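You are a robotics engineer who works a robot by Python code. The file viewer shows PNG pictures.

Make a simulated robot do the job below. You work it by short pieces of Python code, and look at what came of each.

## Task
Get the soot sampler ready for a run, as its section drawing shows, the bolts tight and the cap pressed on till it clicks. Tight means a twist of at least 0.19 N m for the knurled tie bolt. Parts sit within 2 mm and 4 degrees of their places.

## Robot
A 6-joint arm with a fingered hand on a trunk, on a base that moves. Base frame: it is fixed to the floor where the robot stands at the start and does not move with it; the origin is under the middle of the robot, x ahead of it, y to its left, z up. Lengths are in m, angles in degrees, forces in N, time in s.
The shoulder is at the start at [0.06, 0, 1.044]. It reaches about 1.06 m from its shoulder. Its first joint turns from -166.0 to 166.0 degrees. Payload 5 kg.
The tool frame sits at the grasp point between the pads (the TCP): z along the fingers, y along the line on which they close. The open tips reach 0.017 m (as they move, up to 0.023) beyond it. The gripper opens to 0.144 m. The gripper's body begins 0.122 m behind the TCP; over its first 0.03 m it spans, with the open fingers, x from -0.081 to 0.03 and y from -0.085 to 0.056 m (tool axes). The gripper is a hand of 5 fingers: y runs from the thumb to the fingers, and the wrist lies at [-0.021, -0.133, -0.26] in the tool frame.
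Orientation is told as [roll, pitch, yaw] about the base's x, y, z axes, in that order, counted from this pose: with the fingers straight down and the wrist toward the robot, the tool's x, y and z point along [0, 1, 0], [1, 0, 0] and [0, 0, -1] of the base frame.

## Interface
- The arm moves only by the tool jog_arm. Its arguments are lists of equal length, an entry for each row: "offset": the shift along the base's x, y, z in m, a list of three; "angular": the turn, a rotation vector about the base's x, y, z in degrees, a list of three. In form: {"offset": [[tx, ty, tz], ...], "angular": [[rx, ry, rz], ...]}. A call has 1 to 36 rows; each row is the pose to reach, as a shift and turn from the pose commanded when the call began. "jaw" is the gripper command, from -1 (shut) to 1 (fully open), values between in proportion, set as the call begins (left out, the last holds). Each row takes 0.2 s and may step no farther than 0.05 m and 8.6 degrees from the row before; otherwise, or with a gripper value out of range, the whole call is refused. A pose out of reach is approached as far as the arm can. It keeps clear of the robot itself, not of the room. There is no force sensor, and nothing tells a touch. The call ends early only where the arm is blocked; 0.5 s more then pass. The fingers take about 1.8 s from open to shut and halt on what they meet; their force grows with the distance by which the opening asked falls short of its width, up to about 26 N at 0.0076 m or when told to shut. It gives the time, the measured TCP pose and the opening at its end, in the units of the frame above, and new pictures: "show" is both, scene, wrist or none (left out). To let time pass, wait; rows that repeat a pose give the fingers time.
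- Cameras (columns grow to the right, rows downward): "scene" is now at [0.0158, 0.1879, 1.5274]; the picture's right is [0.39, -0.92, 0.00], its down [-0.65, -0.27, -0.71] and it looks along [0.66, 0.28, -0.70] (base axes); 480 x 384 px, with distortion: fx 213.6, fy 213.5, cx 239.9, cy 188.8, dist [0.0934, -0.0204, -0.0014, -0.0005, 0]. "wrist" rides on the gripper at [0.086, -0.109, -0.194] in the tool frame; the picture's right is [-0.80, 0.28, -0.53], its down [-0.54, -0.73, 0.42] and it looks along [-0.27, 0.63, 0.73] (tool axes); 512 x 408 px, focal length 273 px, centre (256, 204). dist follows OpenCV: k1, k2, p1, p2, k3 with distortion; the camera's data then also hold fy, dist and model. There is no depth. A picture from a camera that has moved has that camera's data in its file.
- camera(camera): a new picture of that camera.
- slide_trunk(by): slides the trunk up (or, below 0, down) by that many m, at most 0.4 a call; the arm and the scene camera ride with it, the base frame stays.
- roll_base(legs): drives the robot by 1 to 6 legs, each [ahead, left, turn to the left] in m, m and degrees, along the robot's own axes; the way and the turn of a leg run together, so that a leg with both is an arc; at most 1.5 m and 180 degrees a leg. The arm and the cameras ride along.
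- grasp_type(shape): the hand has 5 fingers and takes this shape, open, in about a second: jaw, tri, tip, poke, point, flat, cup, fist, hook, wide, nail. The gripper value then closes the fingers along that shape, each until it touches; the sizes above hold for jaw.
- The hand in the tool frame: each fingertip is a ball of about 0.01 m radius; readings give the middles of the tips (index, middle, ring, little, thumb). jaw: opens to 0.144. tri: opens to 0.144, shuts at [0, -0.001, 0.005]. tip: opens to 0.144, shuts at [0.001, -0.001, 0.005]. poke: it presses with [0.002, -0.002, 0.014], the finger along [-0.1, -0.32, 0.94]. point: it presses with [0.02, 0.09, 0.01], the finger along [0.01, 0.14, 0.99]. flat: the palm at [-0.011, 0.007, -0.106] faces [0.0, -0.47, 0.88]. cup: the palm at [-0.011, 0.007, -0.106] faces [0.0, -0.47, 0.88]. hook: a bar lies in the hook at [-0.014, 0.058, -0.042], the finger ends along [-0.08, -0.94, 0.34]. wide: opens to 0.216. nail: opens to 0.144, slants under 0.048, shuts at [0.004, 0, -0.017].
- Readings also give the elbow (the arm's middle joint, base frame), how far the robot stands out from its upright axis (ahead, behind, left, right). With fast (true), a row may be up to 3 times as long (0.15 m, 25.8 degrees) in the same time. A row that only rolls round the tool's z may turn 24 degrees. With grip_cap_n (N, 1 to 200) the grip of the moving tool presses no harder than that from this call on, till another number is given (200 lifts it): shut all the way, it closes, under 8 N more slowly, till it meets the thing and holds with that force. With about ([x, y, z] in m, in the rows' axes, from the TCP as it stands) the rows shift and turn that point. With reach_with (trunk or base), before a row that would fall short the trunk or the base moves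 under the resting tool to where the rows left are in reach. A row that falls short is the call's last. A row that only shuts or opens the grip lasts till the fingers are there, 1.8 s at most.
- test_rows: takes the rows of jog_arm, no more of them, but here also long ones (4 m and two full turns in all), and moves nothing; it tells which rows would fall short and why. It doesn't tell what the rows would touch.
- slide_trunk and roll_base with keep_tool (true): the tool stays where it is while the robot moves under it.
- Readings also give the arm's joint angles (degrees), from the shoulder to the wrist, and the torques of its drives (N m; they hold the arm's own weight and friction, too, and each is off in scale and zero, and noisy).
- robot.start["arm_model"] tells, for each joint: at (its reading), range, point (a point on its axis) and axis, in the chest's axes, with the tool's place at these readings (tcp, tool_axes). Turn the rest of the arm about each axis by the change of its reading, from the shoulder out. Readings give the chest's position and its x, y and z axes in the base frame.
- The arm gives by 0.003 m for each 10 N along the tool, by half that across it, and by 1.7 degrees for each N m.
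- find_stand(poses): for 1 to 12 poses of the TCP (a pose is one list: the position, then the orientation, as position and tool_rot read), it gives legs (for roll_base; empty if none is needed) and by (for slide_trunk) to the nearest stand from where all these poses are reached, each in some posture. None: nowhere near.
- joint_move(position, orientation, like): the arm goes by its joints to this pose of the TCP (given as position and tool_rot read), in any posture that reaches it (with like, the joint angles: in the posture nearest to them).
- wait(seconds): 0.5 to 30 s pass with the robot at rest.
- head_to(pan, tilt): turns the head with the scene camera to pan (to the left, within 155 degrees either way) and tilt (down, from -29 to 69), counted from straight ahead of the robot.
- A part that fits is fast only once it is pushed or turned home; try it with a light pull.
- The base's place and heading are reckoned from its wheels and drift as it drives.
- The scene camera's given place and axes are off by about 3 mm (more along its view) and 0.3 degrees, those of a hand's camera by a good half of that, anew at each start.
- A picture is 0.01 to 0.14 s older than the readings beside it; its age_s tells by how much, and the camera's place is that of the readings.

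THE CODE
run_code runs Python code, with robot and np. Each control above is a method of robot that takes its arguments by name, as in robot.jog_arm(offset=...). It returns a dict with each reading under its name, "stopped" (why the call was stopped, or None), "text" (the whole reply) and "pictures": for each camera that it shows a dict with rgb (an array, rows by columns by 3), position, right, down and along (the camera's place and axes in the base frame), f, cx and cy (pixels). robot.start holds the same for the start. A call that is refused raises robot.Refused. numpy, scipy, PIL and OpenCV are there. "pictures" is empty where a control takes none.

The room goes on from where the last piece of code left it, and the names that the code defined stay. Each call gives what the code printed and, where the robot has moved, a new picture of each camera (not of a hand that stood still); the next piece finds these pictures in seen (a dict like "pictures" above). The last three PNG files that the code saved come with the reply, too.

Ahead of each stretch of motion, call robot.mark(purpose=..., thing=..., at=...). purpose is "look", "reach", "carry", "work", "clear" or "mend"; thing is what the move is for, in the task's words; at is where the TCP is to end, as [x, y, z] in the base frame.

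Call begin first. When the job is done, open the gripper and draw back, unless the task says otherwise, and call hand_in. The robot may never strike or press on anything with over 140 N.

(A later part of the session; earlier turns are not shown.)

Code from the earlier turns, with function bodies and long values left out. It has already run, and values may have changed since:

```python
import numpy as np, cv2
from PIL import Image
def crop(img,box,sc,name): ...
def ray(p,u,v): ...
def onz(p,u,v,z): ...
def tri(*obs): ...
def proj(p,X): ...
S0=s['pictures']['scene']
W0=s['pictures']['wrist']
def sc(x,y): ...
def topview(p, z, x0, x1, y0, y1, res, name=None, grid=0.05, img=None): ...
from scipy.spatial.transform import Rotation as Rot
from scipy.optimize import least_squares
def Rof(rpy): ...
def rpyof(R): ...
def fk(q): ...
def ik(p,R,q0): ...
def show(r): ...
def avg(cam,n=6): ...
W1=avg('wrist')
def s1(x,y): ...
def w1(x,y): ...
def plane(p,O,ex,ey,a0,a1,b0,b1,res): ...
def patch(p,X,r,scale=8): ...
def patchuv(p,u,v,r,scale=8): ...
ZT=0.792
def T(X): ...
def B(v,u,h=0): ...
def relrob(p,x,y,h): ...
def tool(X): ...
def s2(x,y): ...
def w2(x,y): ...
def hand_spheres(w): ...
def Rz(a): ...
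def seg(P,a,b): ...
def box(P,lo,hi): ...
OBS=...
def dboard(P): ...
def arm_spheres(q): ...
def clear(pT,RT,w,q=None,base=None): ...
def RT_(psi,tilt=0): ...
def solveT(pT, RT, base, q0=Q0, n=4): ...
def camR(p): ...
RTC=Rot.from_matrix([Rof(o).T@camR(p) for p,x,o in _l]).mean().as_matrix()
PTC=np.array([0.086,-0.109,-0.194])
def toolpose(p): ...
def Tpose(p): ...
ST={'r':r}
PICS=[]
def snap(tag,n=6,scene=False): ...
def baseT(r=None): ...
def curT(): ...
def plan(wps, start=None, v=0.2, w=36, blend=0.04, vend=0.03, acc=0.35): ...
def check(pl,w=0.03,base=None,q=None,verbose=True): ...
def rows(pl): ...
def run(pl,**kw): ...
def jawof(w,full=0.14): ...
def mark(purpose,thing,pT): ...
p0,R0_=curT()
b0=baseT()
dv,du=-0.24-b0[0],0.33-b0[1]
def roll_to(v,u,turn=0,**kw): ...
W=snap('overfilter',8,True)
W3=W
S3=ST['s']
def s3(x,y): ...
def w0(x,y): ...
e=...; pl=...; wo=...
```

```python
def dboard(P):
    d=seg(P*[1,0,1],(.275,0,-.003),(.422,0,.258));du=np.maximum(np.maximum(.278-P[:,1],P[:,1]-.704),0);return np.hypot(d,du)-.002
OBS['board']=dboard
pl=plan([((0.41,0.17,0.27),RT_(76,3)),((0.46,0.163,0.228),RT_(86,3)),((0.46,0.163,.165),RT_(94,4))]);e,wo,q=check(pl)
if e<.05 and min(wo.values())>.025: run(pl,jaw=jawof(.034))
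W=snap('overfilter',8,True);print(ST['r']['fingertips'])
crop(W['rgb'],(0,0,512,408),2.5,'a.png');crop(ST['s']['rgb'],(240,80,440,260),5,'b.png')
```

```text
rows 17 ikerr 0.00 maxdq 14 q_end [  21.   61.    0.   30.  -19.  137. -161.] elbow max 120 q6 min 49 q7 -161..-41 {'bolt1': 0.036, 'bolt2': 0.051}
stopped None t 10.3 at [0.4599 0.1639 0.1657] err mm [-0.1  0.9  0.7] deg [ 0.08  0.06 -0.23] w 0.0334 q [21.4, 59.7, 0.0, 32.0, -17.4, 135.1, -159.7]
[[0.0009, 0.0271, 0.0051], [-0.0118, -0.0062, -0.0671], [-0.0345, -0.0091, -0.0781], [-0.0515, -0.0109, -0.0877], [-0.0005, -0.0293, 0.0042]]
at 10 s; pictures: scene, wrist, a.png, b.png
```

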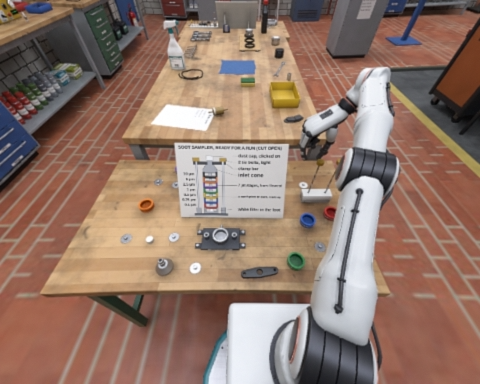

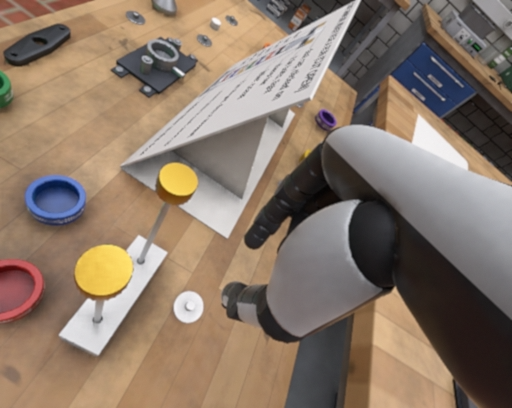

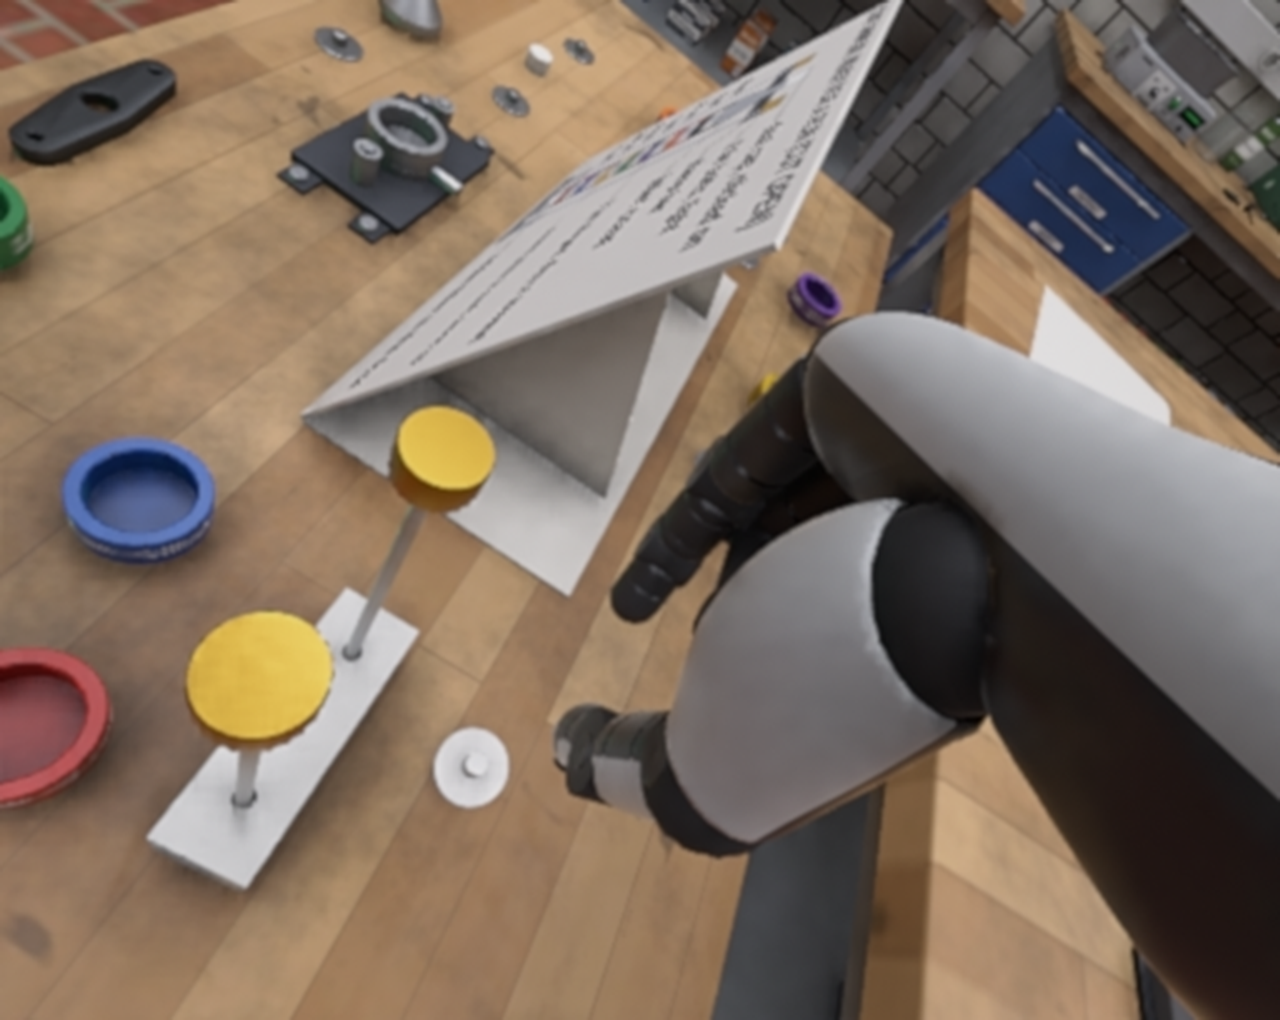

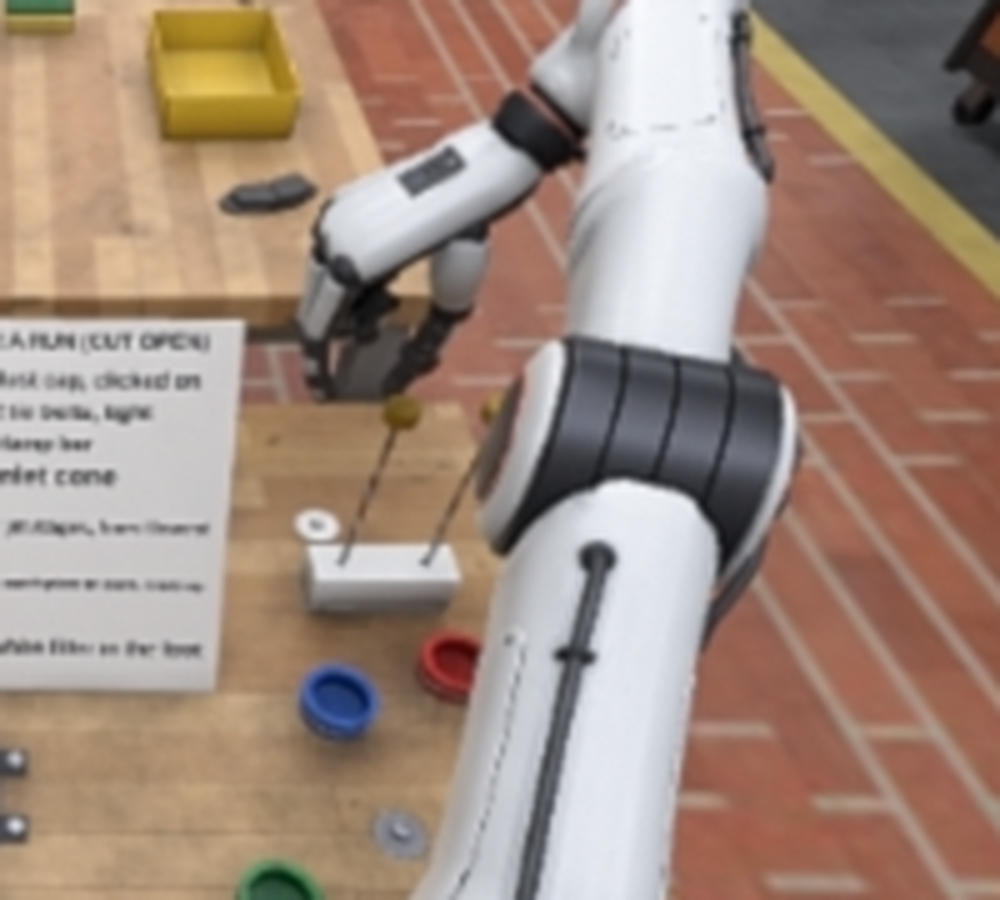

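```python
from scipy.ndimage import map_coordinates,gaussian_filter1d
W4=W
CAL={'dr':np.zeros(3),'dp':np.zeros(3)}
def camT(p,cal=None,off=None):
    # camera pose in the table frame (with mount correction in tool axes)
    cal=cal or CAL;x,R=Tpose(p)
    if off is not None: Rs=Rz(np.degrees(off[2]));c=np.array([0,.4,0]);x=Rs@(x-c)+c+[off[0],off[1],0];R=Rs@R
    return x+R@(PTC+cal['dp']),R@cv2.Rodrigues(np.array(cal['dr'],float))[0]@RTC
def pj(cam,X):
    Y=(np.atleast_2d(X)-cam[0])@cam[1];return Y[:,:2]/Y[:,2:]*272.6+[256,204]
def bp(cam,uv,h):
    uv=np.atleast_2d(uv);d=np.c_[(uv-[256,204])/272.6,np.ones(len(uv))]@cam[1].T;return cam[0]+d*((h-cam[0][2])/d[:,2:])
def circ(C,r,ang,R=np.eye(3)): return np.array(C)+r*np.c_[np.cos(ang),np.sin(ang),0*ang]@R.T
def edges(p,cam,C,r,ang,R=np.eye(3),rng=2.5,minc=18,test=None):
    uv=pj(cam,circ(C,r,ang,R));t=pj(cam,circ(C,r,ang+.01,R))-uv;n=np.c_[t[:,1],-t[:,0]];n/=np.linalg.norm(n,axis=1)[:,None]
    n*=np.sign(((uv-pj(cam,C))*n).sum(1))[:,None]
    d=np.arange(-rng-1.5,rng+1.51,.125);G=uv[:,None]+d[None,:,None]*n[:,None]
    if 'sp' not in p:
        from scipy.ndimage import spline_filter
        p['sp']=[spline_filter(p['rgb'][...,c].astype(np.float32),3,output=np.float32) for c in range(3)]
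    I=np.stack([map_coordinates(p['sp'][c],[G[...,1],G[...,0]],order=3,prefilter=False,mode='nearest') for c in range(3)],-1)
    g=np.linalg.norm(gaussian_filter1d(I,3,axis=1,order=1),axis=2)*8;out=[]
    for i in range(len(ang)):
        if not(3<uv[i,0]<508 and 3<uv[i,1]<404): continue
        gi=g[i];ks=[k for k in range(12,len(d)-12) if gi[k]>=gi[k-1] and gi[k]>gi[k+1] and gi[k]>minc*.4]
        if test is not None: ks=[k for k in ks if test(I[i,k-12],I[i,k+12])]
        if not ks: continue
        k=max(ks,key=lambda k:gi[k]*np.exp(-(d[k]/rng)**2*.7));dd=d[k]+.125*.5*(gi[k-1]-gi[k+1])/(gi[k-1]-2*gi[k]+gi[k+1])
        out.append(uv[i]+dd*n[i])
    return np.array(out).reshape(-1,2)
def cres(cam,uv,C,r,R=np.eye(3)):
    # signed pixel distance of image points from the circle
    d=np.c_[(uv-[256,204])/272.6,np.ones(len(uv))]@cam[1].T;nz=R[:,2];X=cam[0]+d*(((C-cam[0])@nz)/(d@nz))[:,None]
    L=(X-C)@R;a=np.arctan2(L[:,1],L[:,0]);q=pj(cam,circ(C,r,a,R));t=pj(cam,circ(C,r,a+.001,R))-q;n=np.c_[t[:,1],-t[:,0]];n/=np.linalg.norm(n,axis=1)[:,None]
    return ((uv-q)*n).sum(1)*np.sign(((q-pj(cam,C))*n).sum(1))
ALL=np.radians(np.arange(0,360,5.))
def arc(cam,C,side,half=80):
    a0=np.arctan2(*(cam[0]-C)[[1,0]])+(np.pi if side=='far' else 0);return a0+np.radians(np.arange(-half,half+.1,4.))
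def view(p,cam,C,circles=(),pts=(),r=40,sc=8):
    u,v=pj(cam,C)[0];im=patchuv(p,u,v,r,sc).copy();f=lambda q:(q-[u-r,v-r])*sc
    for c in circles:
        for q in f(pj(cam,circ(c[0],c[1],np.radians(np.arange(0,360,6.)),*c[2:]))): cv2.circle(im,tuple(int(round(z)) for z in q),1,(0,255,255),-1)
    for P in pts:
        for q in f(P): cv2.circle(im,tuple(int(round(z)) for z in q),1,(255,0,255),-1)
    return im
def save(ims,name='a.png',cols=3):
    h,w=ims[0].shape[:2];ims=list(ims)+[np.zeros_like(ims[0])]*(-len(ims)%min(cols,len(ims)))
    Image.fromarray(np.vstack([np.hstack(ims[i:i+cols]) for i in range(0,len(ims),cols)])).save(name)
for i,p in enumerate([W0,W1,W3,W4]): p['stand']=[-1,0,1,1][i]
for n,p,uv,h in[('filt',W4,w1(471,768),-.003),('filt',W3,w1(579,606),-.003),('filt',W0,w0(522,450),-.003),('blue',W4,w1(139,490),.02),('blue',W3,w1(447,842),.02),('blue',W0,w0(270,705),.02),('yellow',W4,w1(775,398),.01),('purple',W4,w1(815,293),.02),('plate?',W4,w1(712,465),-.003),('foot',W4,w1(407,125),.03),('foot',W1,w1(155,553),.03)]:
    print(n,bp(camT(p),uv,h))
print('k1',T(tri((W4,*w1(446,448)),(W0,*w0(547,170)))[0]),'k2',T(tri((W4,*w1(260,676)),(W0,*w0(741,289)))[0]))
print('filt',T(tri((W4,*w1(471,768)),(W3,*w1(579,606)))[0]),'blue',T(tri((W4,*w1(139,490)),(W3,*w1(447,842)))[0]))
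save([patchuv(W4,300,165,45,9),patchuv(W4,240,275,55,8)[:810,:810]],cols=2)
```

```text
filt [[ 0.4598  0.155  -0.003 ]]
filt [[ 0.4591  0.1639 -0.003 ]]
filt [[ 0.4604  0.1588 -0.003 ]]
blue [[0.2553 0.1817 0.02  ]]
blue [[0.2539 0.1902 0.02  ]]
blue [[0.2536 0.186  0.02  ]]
yellow [[0.5436 0.5553 0.01  ]]
purple [[0.5416 0.7338 0.02  ]]
plate? [[ 0.5173  0.4489 -0.003 ]]
foot [[0.1788 0.5216 0.03  ]]
foot [[0.176  0.5316 0.03  ]]
k1 [0.3759 0.1606 0.2145] k2 [0.3762 0.0901 0.2145]
filt [ 0.4635  0.1594 -0.0139] blue [0.2536 0.1863 0.0116]
at 10 s; pictures: a.png
```

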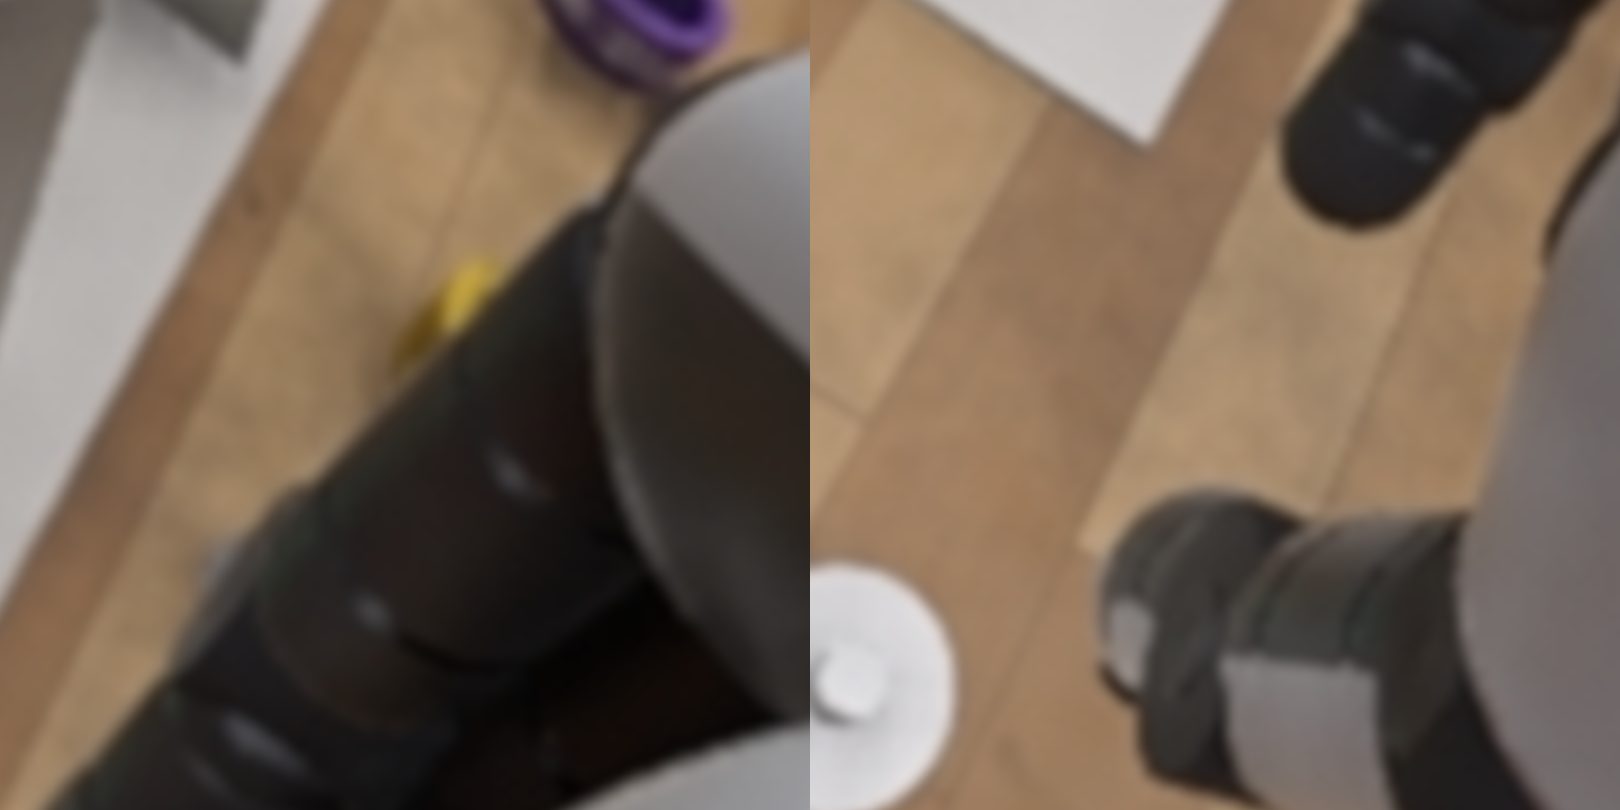

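```python
OBS['bolt1']=lambda P:np.minimum(seg(P,(.38,.162,0),(.379,.161,.2))-.003,seg(P,(.379,.161,.203),(.379,.161,.21))-.015)
OBS['bolt2']=lambda P:np.minimum(seg(P,(.38,.091,0),(.379,.09,.2))-.003,seg(P,(.379,.09,.203),(.379,.09,.21))-.015)
pl=plan([((0.462,0.159,.065),RT_(94,4))]);e,wo,q=check(pl)
if e<.05 and min(wo.values())>.015: run(pl)
W5=snap('filter near',8,True)
crop(W5['rgb'],(0,0,512,408),2.5,'a.png')
```

```text
rows 6 ikerr 0.00 maxdq 4 q_end [  22.   62.    0.   41.   -9.  119. -156.] elbow max 41 q6 min 119 q7 -159..-156 {'bolt1': 0.042, 'bolt2': 0.046, 'holder': 0.043}
stopped None t 12.0 at [0.4619 0.1595 0.0662] err mm [-0.1  0.5  1.2] deg [0.07 0.07 0.32] w 0.0334 q [21.6, 62.8, 0.0, 40.4, -9.1, 119.6, -156.9]
at 12 s; pictures: scene, wrist, a.png
```

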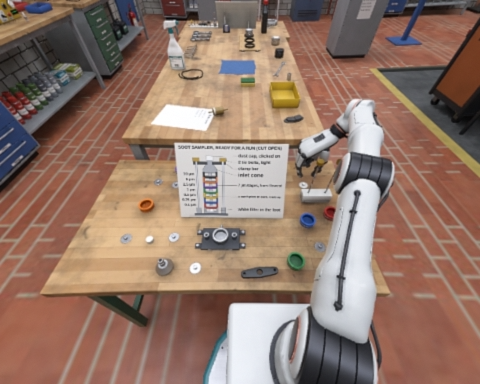

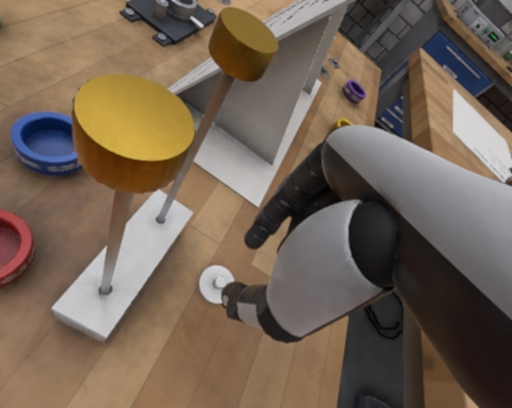

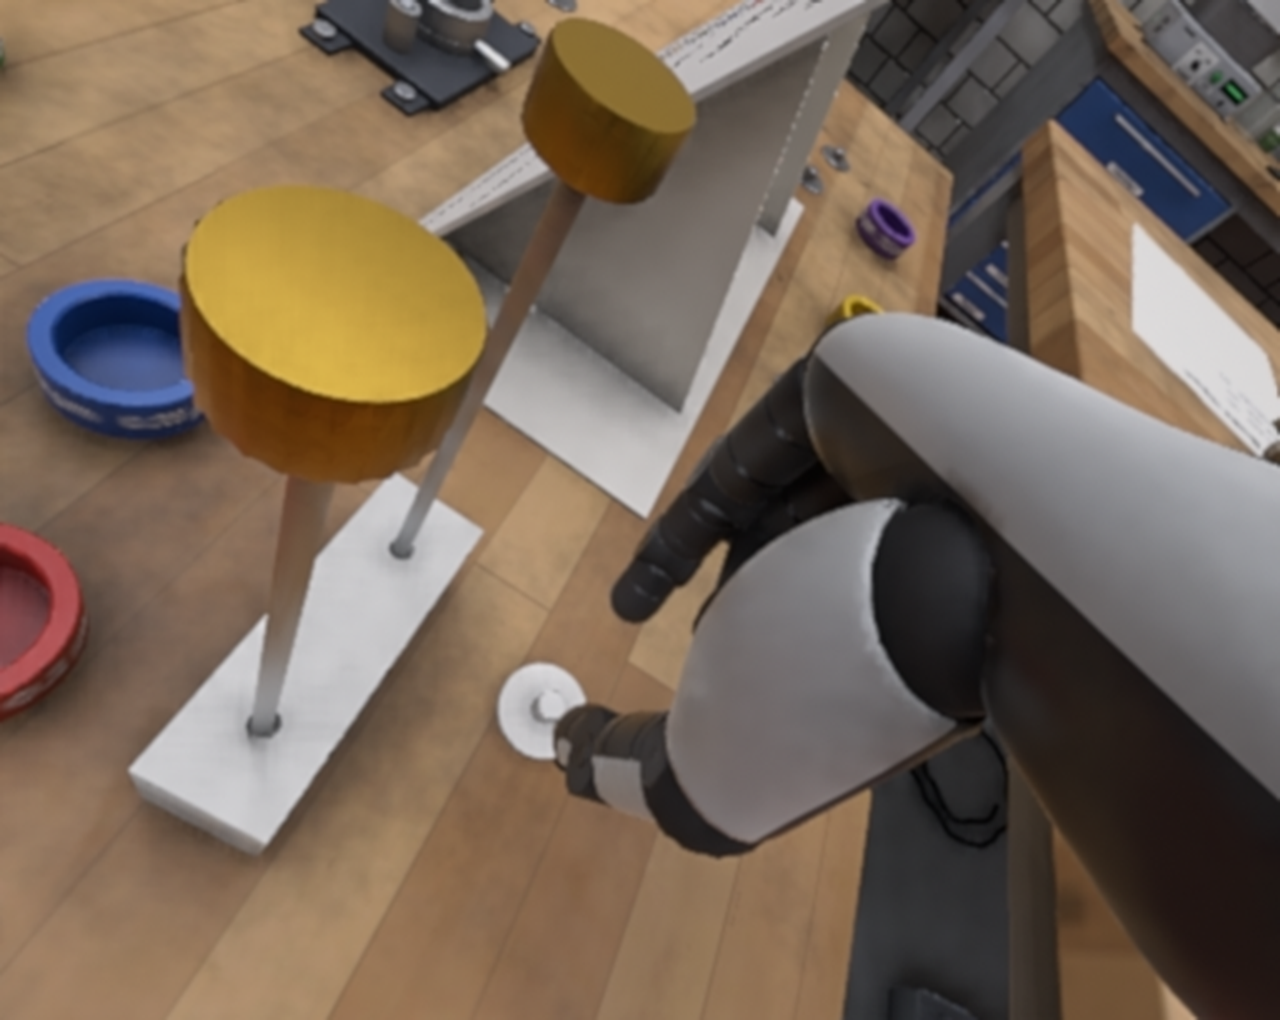

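```python
from scipy.ndimage import gaussian_filter,binary_erosion,minimum_filter
HT=-0.012;OFF={-1:np.zeros(3),0:np.zeros(3),1:np.zeros(3)}
def cam_of(p): 
    c=camT(p,CAL,OFF.get(p['stand']))
    if 'fix' in p: c=(c[0]+p['fix'][:3],cv2.Rodrigues(p['fix'][3:].copy())[0]@c[1])
    return c
VG,UG=np.meshgrid(np.arange(0.01,.61,.001),np.arange(0.01,1.06,.001),indexing='ij')
def ortho(p):
    cam=cam_of(p);P=np.c_[VG.ravel(),UG.ravel(),np.full(VG.size,HT)];Y=(P-cam[0])@cam[1];Y[:,2]=np.maximum(Y[:,2],1e-3)
    uv=(Y[:,:2]/Y[:,2:]*272.6+[256,204]).reshape(*VG.shape,2).astype(np.float32)
    hsv=cv2.cvtColor(cv2.GaussianBlur(p['rgb'],(0,0),1),cv2.COLOR_RGB2HSV).astype(int)
    m=(hsv[...,0]>=9)&(hsv[...,0]<=19)&(hsv[...,1]>60)&(hsv[...,1]<150)&(hsv[...,2]>85);m=binary_erosion(m,iterations=4)
    g=cv2.remap(np.log(p['rgb'].astype(np.float32).mean(2)+5),uv[...,0],uv[...,1],cv2.INTER_CUBIC);M=cv2.remap(m.astype(np.uint8),uv[...,0],uv[...,1],cv2.INTER_NEAREST)>0
    D=P-cam[0];dist=np.linalg.norm(D,axis=1);res=(dist/272.6/np.sqrt(-D[:,2]/dist)*1000*(Y[:,2]/dist)**1.5).reshape(VG.shape);M&=res<2.6
    return g,M,res
def bandpass(g,M,s):
    Mf=M.astype(np.float32);f=lambda s:cv2.GaussianBlur(g*Mf,(0,0),s)/np.maximum(cv2.GaussianBlur(Mf,(0,0),s),1e-3)
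    return f(s)-f(s*3.5)
def match(pi,pj_,oi,oj,search=9,hw=20,step=28):
    M=oi[1]&oj[1];out=[]
    if M.sum()<3000: return out
    a=bandpass(oi[0],oi[1],1.6);b=bandpass(oj[0],oj[1],1.6);ci,cj=cam_of(pi),cam_of(pj_);k=hw+search
    for r in range(k,a.shape[0]-k,step):
        for c in range(k,a.shape[1]-k,step):
            if not(oi[1][r-hw:r+hw+1,c-hw:c+hw+1].all() and oj[1][r-hw-3:r+hw+4,c-hw-3:c+hw+4].all()): continue
            N=cv2.matchTemplate(b[r-k:r+k+1,c-k:c+k+1],a[r-hw:r+hw+1,c-hw:c+hw+1],cv2.TM_CCOEFF_NORMED);y,x=np.unravel_index(N.argmax(),N.shape)
            if N[y,x]<.8 or min(y,x)==0 or max(y,x)==2*search: continue
            g=np.array([N[y+1,x]-N[y-1,x],N[y,x+1]-N[y,x-1]])/2;xy=(N[y+1,x+1]+N[y-1,x-1]-N[y+1,x-1]-N[y-1,x+1])/4
            H=-np.array([[N[y+1,x]+N[y-1,x]-2*N[y,x],xy],[xy,N[y,x+1]+N[y,x-1]-2*N[y,x]]],float);ev,V=np.linalg.eigh(H)
            if ev[0]<=1e-4: continue
            d=np.array([y,x])-search+np.clip(np.linalg.solve(H,g),-1,1);X=np.array([VG[r,c],UG[r,c],HT])
            Lm=(V*np.sqrt(np.minimum(ev/(1.02-N[y,x]),1.2)*8)).T/max(1,max(oi[2][r,c],oj[2][r,c])/1.3)
            out.append(np.r_[pj(ci,X)[0],pj(cj,X+[d[0]*.001,d[1]*.001,0])[0],Lm.ravel()])
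    return np.array(out)
def bundle(pics,MT,ref,sp=.0004,sr=.06,verbose=True):
    global HT
    stands=sorted({p['stand'] for p in pics}-{ref});n0=7+3*len(stands);base=[Tpose(p) for p in pics]
    def cams(x):
        L=[];Rc=cv2.Rodrigues(x[3:6]*1e-3)[0]@RTC
        for i,p in enumerate(pics):
            t,R=base[i];o=OFF[ref] if p['stand']==ref else x[7+3*stands.index(p['stand']):][:3]*1e-3
            Rs=cv2.Rodrigues(np.array([0,0,o[2]]))[0];c=np.array([0,.4,0]);t=Rs@(t-c)+c+[o[0],o[1],0];R=Rs@R;f=x[n0+6*i:][:6]*1e-3
            L.append((t+R@(PTC+x[:3]*1e-3)+f[:3],cv2.Rodrigues(f[3:])[0]@R@Rc))
        return L
    def f(x,split=False):
        C=cams(x);r=[]
        for (i,j),m in MT.items():
            d=(bp(C[i],m[:,:2],x[6]*1e-3)-bp(C[j],m[:,2:4],x[6]*1e-3))[:,:2]*1000;e=np.einsum('nij,nj->ni',m[:,4:].reshape(-1,2,2),d).ravel()
            r.append(np.sign(e)*np.sqrt(2*np.log1p(e*e/2)))
        if split: return r
        pr=[x[:3]/2,x[3:6]/3.5,x[7:n0]/np.tile([5,5,5],len(stands)),x[n0:]/np.tile([sp*1e3]*3+[sr*17.45]*3,len(pics))]
        return np.concatenate(r+pr)
    x0=np.r_[CAL['dp']*1e3,CAL['dr']*1e3,HT*1e3,np.concatenate([OFF.get(s_,np.zeros(3))*1e3 for s_ in stands]+[np.zeros(0)]),np.concatenate([p.get('fix',np.zeros(6))*1e3 for p in pics])]
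    R_=least_squares(f,x0,method='lm',max_nfev=4000);x=R_.x;sd=np.sqrt(np.diag(np.linalg.inv(R_.jac.T@R_.jac)))
    CAL['dp']=x[:3]*1e-3;CAL['dr']=x[3:6]*1e-3;HT=x[6]*1e-3
    for k,s_ in enumerate(stands): OFF[s_]=x[7+3*k:][:3]*1e-3
    for i,p in enumerate(pics): p['fix']=x[n0+6*i:][:6]*1e-3
    if verbose:
        print('dp mm',x[:3].round(2),sd[:3].round(2),'dr mrad',x[3:6].round(2),sd[3:6].round(2),'HT',x[6].round(2),sd[6].round(2));print('stands',{s_:(OFF[s_]*1e3).round(1) for s_ in stands})
        print('rms',{k:(len(e)//2,round(float(e.std()),2)) for k,e in zip(MT,f(x,True))} if len(MT)<16 else np.concatenate(f(x,True)).std());print('fix',x[n0:].reshape(-1,6).round(2) if len(pics)<10 else x[n0:].reshape(-1,6).std(0))
def allmatch(pics,search):
    O=[ortho(p) for p in pics];MT={}
    for i in range(len(pics)):
        for j in range(i):
            m=match(pics[i],pics[j],O[i],O[j],search)
            if len(m)>=3: MT[i,j]=m
    return MT
W0['rgb']=np.ascontiguousarray(W0['rgb']);BP=[W0,W1,W3,W4,W5]
for s_ in(10,4):
    MT=allmatch(BP,s_);bundle(BP,MT,1)
```

```text
dp mm [-1.6   2.4   0.03] [0.99 1.05 2.  ] dr mrad [ 0.54 -2.25  0.77] [1.36 1.45 3.19] HT -7.32 2.5
stands {-1: array([0.6, 3.2, 0.8]), 0: array([ 1.2, -2.3,  1.6])}
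rms {(2, 0): (3, 0.12), (2, 1): (16, 0.28), (3, 0): (3, 0.23), (3, 1): (30, 0.25), (3, 2): (15, 0.37), (4, 1): (14, 0.3), (4, 3): (20, 0.23)}
fix [[ 0.    0.02  0.02  0.09 -0.07  0.03]
 [ 0.01 -0.01 -0.19  0.02  0.28  0.08]
 [ 0.01 -0.08  0.2  -0.27 -0.12 -0.2 ]
 [-0.06  0.18  0.24  0.42  0.5   0.51]
 [ 0.04 -0.1  -0.27 -0.36 -0.56 -0.48]]
dp mm [-1.63  2.56  0.03] [1.04 1.13 2.  ] dr mrad [ 0.74 -2.12  0.95] [1.66 1.59 3.27] HT -7.33 2.76
stands {-1: array([ 0.,  0., -0.]), 0: array([ 1.2, -2.2,  1.8])}
rms {(2, 1): (14, 0.26), (3, 1): (26, 0.27), (3, 2): (12, 0.33), (4, 1): (12, 0.28), (4, 3): (14, 0.24)}
fix [[-0.    0.   -0.    0.    0.   -0.  ]
 [ 0.01 -0.01 -0.13 -0.03  0.22  0.08]
 [ 0.01 -0.07  0.14 -0.21 -0.08 -0.32]
 [-0.02  0.16  0.23  0.51  0.55  0.52]
 [ 0.   -0.08 -0.25 -0.42 -0.5  -0.38]]
at 12 s; pictures: none, as the robot has not moved
```

```python
for k in MT: MT[k][:,4:]*=3
bundle(BP,MT,1)
def camtool(): return PTC+CAL['dp'],cv2.Rodrigues(CAL['dr'].copy())[0]@RTC
def fitc(obs,C,r,free=(0,1,2,3),it=3,rng=(4,2,1.5),pr=True):
    # obs: list of (pic, angles or 'far'/'near'/'all', test)
    x=np.r_[C,r].astype(float);free=list(free)
    for k in range(it):
        E=[]
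        for p,a,t in obs:
            c=cam_of(p);an=ALL if isinstance(a,str) and a=='all' else arc(c,x[:3],a) if isinstance(a,str) else a
            E.append((c,edges(p,c,x[:3],x[3],an,rng=rng[min(k,len(rng)-1)],test=t)))
        def f(y):
            z=x.copy();z[free]=y*1e-3;return np.concatenate([cres(c,e,z[:3],z[3]) for c,e in E if len(e)])
        R_=least_squares(f,x[free]*1e3,loss='cauchy',f_scale=.25 if k else .6);x[free]=R_.x*1e-3
    if pr: print('C',x[:3],'h %.2f r %.2f'%((x[2]-HT)*1e3,x[3]*1e3),'n',[len(e) for c,e in E],'mad %.2f'%np.median(np.abs(R_.fun)))
    return x[:3],x[3],E
white=lambda i,o:i[2]>o[2]+40 and o[0]>o[2]+20
F=fitc([(W4,'all',white),(W5,'all',white),(W3,'all',white)],np.r_[bp(cam_of(W4),w1(471,768),HT+.002)[0]],.019)
for p in(W3,W4,W5): fitc([(p,'all',white)],F[0],F[1],(0,1,3))
bl=lambda i,o:i[2]>i[0]+40 and o[0]>o[2]
Bo=fitc([(W3,'far',bl),(W4,'far',bl),(W5,'far',bl)],bp(cam_of(W4),w1(139,490),HT+.025)[0],.028)
Bi=fitc([(W3,'all',lambda i,o:o[2]>i[2]+15),(W4,'all',lambda i,o:o[2]>i[2]+15),(W5,'all',lambda i,o:o[2]>i[2]+15)],Bo[0],.0215,rng=(2,1.5,1))
K1=fitc([(W4,'all',None),(W5,'all',None)],T(tri((W4,*w1(446,448)),(W5,*w1(621,77)))[0]),.0125,rng=(5,3,2,1.5),it=4)
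K2=fitc([(W4,'all',None),(W5,'all',None)],T(tri((W4,*w1(260,676)),(W5,*w1(336,294)))[0]),.0125,rng=(8,4,2,1.5),it=4)
ft=np.array(W5['read']['fingertips']);ct=camtool()
ims=[view(W5,cam_of(W5),F[0],[(F[0],F[1]),(F[0]+[0,0,.01],.006)],r=35),view(W4,cam_of(W4),Bo[0],[Bo[:2],Bi[:2]],r=35)]
Rv=lambda X:Rot.align_vectors([(X-ct[0])/np.linalg.norm(X-ct[0])],[[0,0,1]])[0].as_matrix()
ims.append(view(W5,ct,np.zeros(3),[(ft[0],.009,Rv(ft[0])),(ft[4],.009,Rv(ft[4]))],r=56,sc=5))
save(ims)
```

```text
dp mm [-1.61  2.9   0.04] [0.91 0.87 2.  ] dr mrad [ 1.68 -2.23  0.72] [0.98 1.01 3.25] HT -7.51 2.39
stands {-1: array([0., 0., 0.]), 0: array([ 1.5, -2.4,  1.9])}
rms {(2, 1): (14, 0.53), (3, 1): (26, 0.68), (3, 2): (12, 0.74), (4, 1): (12, 0.71), (4, 3): (14, 0.58)}
fix [[-0.    0.   -0.    0.    0.   -0.  ]
 [ 0.01 -0.02 -0.4   0.06  0.6   0.09]
 [ 0.01 -0.07  0.37 -0.18 -0.13 -0.63]
 [ 0.12  0.35  0.31  0.22  0.84  0.79]
 [-0.14 -0.26 -0.27  0.14 -0.9  -0.34]]
C [ 0.4625  0.1592 -0.0043] h 3.20 r 19.68 n [72, 55, 72] mad 0.05
C [ 0.4627  0.1593 -0.0043] h 3.20 r 19.81 n [72] mad 0.06
C [ 0.4625  0.1592 -0.0043] h 3.20 r 19.65 n [72] mad 0.04
C [ 0.4624  0.1592 -0.0043] h 3.20 r 19.66 n [55] mad 0.06
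C [0.2578 0.1855 0.0194] h 26.93 r 28.74 n [41, 41, 30] mad 0.07
C [0.2577 0.1857 0.0179] h 25.42 r 22.29 n [72, 72, 52] mad 0.13
C [0.3778 0.1615 0.216 ] h 223.56 r 12.56 n [72, 72] mad 0.19
C [0.3771 0.09   0.2167] h 224.19 r 14.10 n [39, 28] mad 0.32
at 12 s; pictures: a.png
```

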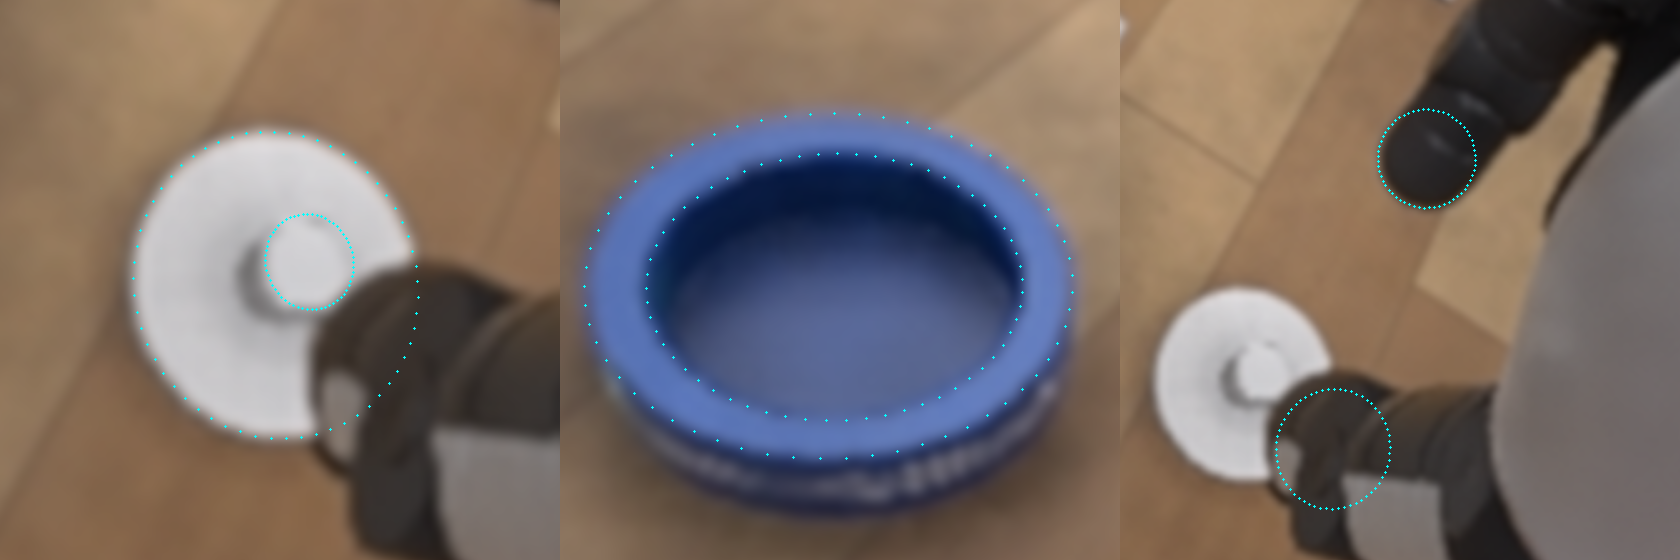

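```python
r=robot.grasp_type(shape='nail');ST['r']=r;show(r);print(r['fingertips'])
pl=plan([((0.4624+0.004,0.1592,HT+.045),RT_(94,0))]);e,wo,q=check(pl)
if e<.05 and min(wo.values())>.015: run(pl,jaw=jawof(.024))
print(ST['r']['fingertips'])
W6=snap('filter nail',10,True);ft=np.array(W6['read']['fingertips']);ct=camtool()
save([view(W6,ct,np.zeros(3),[(ft[0],.009,Rv(ft[0])),(ft[4],.011,Rv(ft[4]))],r=56,sc=10)])
crop(ST['s']['rgb'],(280,130,360,210),12,'b.png')
```

```text
stopped None; clock 12.9; position [0.8422, 0.1809, 0.856]; tool_rot [3.9, -0.1, 106.1]; grip_width 0.1394; joint angles [21.6, 62.8, 0.0, 40.4, -9.1, 119.5, -156.9]; robot x, y, heading [0.1227, 0.1746, 12.0]; chest position [0.128, 0.1751, 1.0434]; 
[[-0.0004, 0.0804, 0.0042], [-0.0118, -0.0062, -0.0671], [-0.0345, -0.0091, -0.0781], [-0.0515, -0.0109, -0.0877], [-0.0002, -0.08, 0.0031]]
rows 3 ikerr 0.00 maxdq 5 q_end [  22.   60.    0.   49.   -2.  109. -156.] elbow max 49 q6 min 109 q7 -156..-156 {'bolt1': 0.047, 'bolt2': 0.024, 'holder': 0.042}
stopped None t 14.1 at [0.4658 0.1586 0.0354] err mm [-0.6 -0.6 -2.1] deg [-0.09  0.09 -0.32] w 0.0732 q [22.1, 60.0, 0.0, 49.1, -1.8, 107.9, -156.2]
[[0.0002, 0.0444, 0.0037], [-0.0118, -0.0062, -0.0671], [-0.0345, -0.0091, -0.0781], [-0.0515, -0.0109, -0.0877], [0.0002, -0.0455, 0.0029]]
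at 15 s; pictures: scene, wrist, a.png, b.png
```

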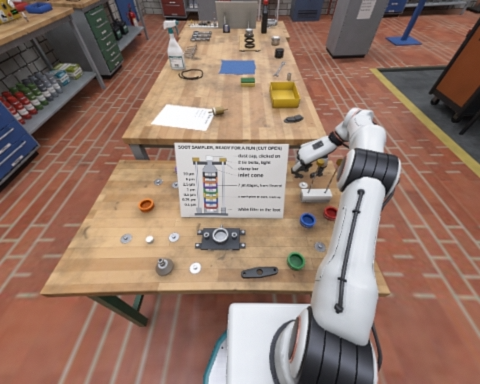

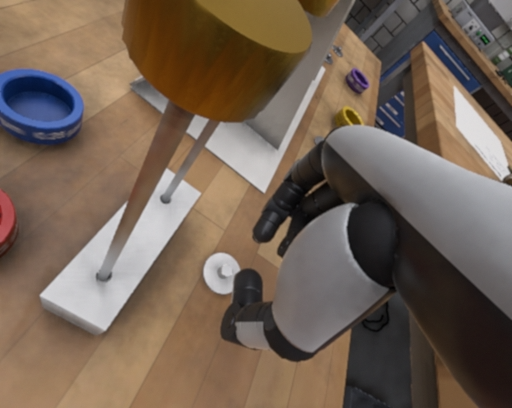

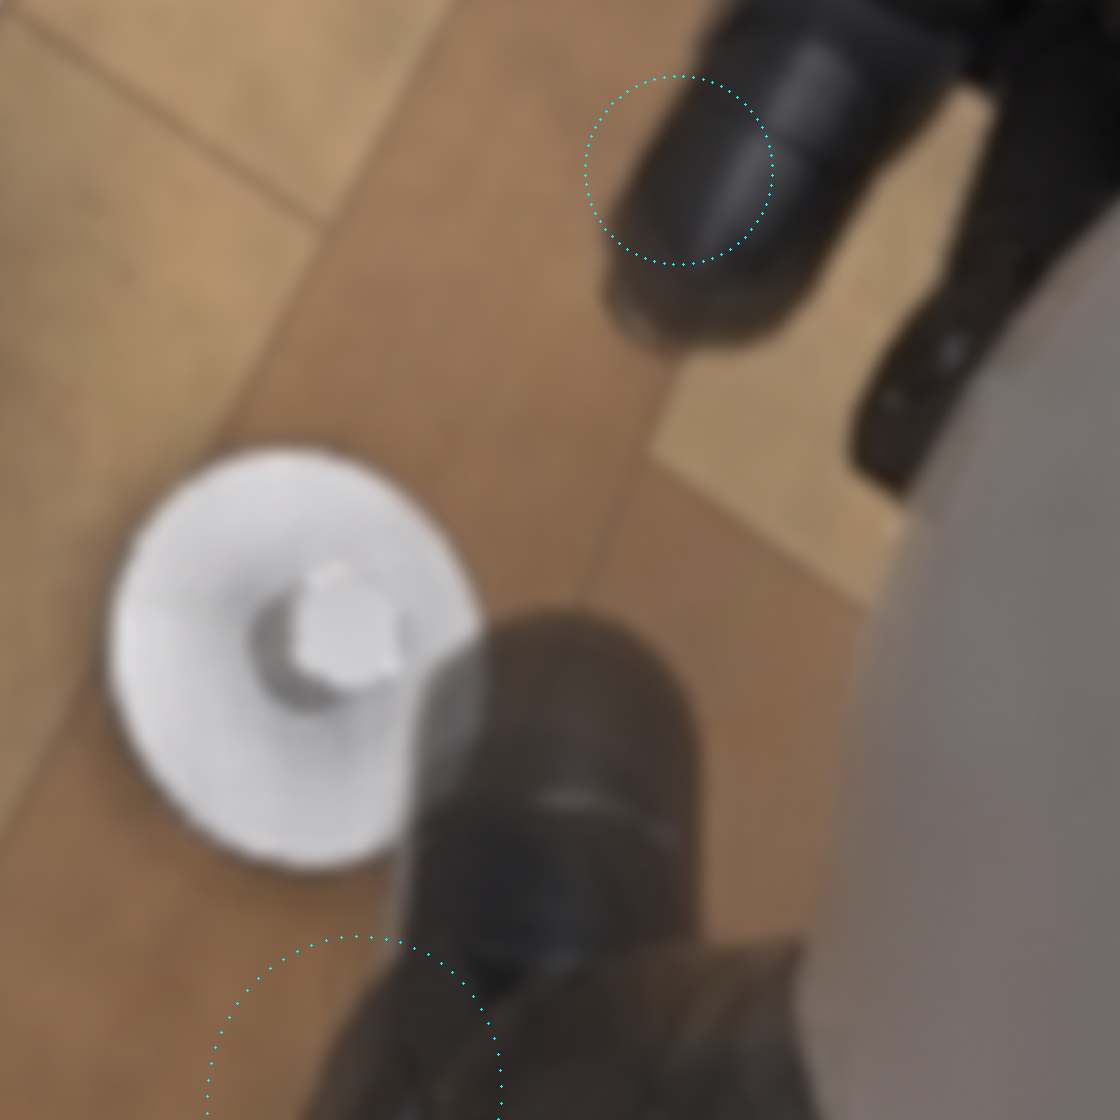

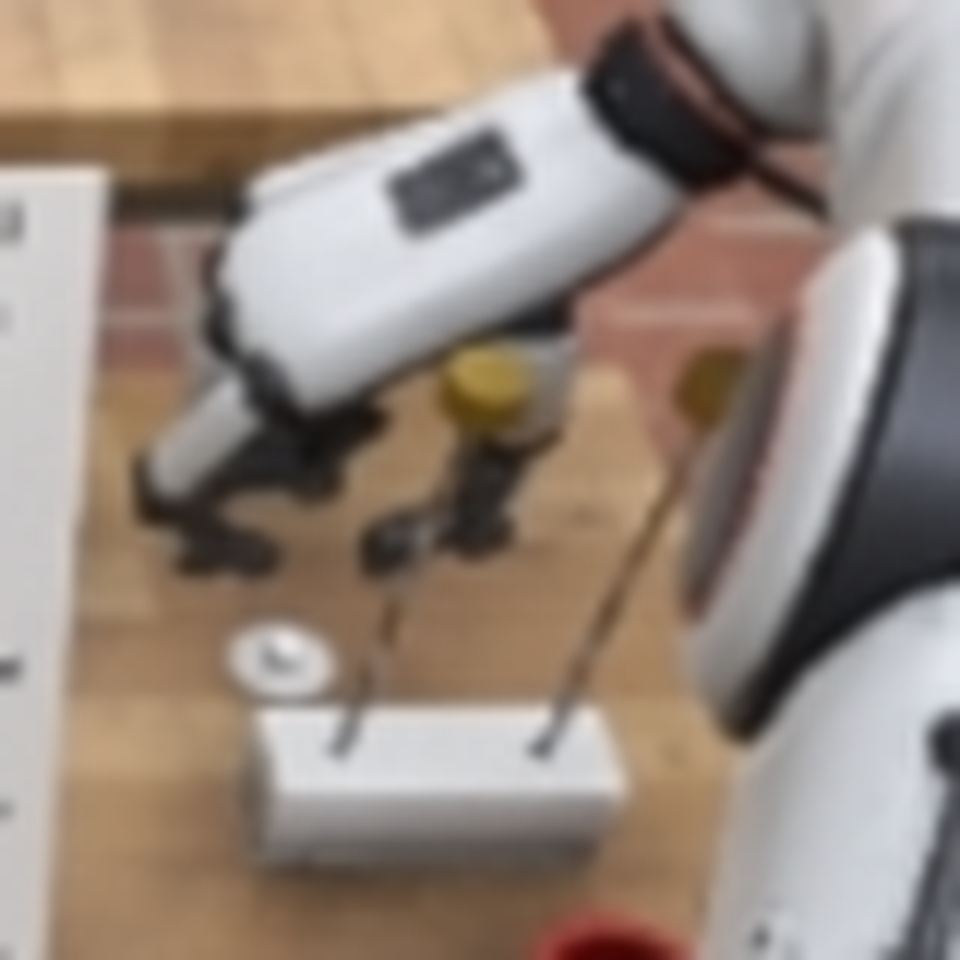

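```python
r=robot.wait(seconds=0.5);ST['r']=r;show(r);print(r['fingertips'])
PICS.pop();W6=snap('filter nail',10,True);ft=np.array(W6['read']['fingertips']);ct=camtool()
im=view(W6,ct,np.zeros(3),[(ft[0],.009,Rv(ft[0])),(ft[4],.011,Rv(ft[4]))],r=70,sc=8)
save([(255*(im/255.)**.6).astype(np.uint8)])
crop((255*(ST['s']['rgb']/255.)**.7).astype(np.uint8),(285,150,335,195),18,'b.png')
print(ST['s']['position'],T(ST['s']['position']))
```

```text
stopped None; clock 15.5; position [0.8451, 0.1826, 0.8272]; tool_rot [-0.1, 0.1, 105.4]; grip_width 0.0251; joint angles [22.1, 60.1, 0.0, 49.0, -1.7, 107.9, -156.2]; robot x, y, heading [0.1227, 0.1746, 12.0]; chest position [0.1279, 0.1751, 1.0434]; 
[[0.0039, 0.0221, -0.0163], [-0.012, -0.0054, -0.0685], [-0.0356, -0.01, -0.0786], [-0.0509, -0.0109, -0.0884], [0.0034, -0.0237, -0.0185]]
[0.1145 0.3323 1.5225] [-0.2187  0.4552  0.7305]
at 15 s; pictures: scene, wrist, a.png, b.png
```

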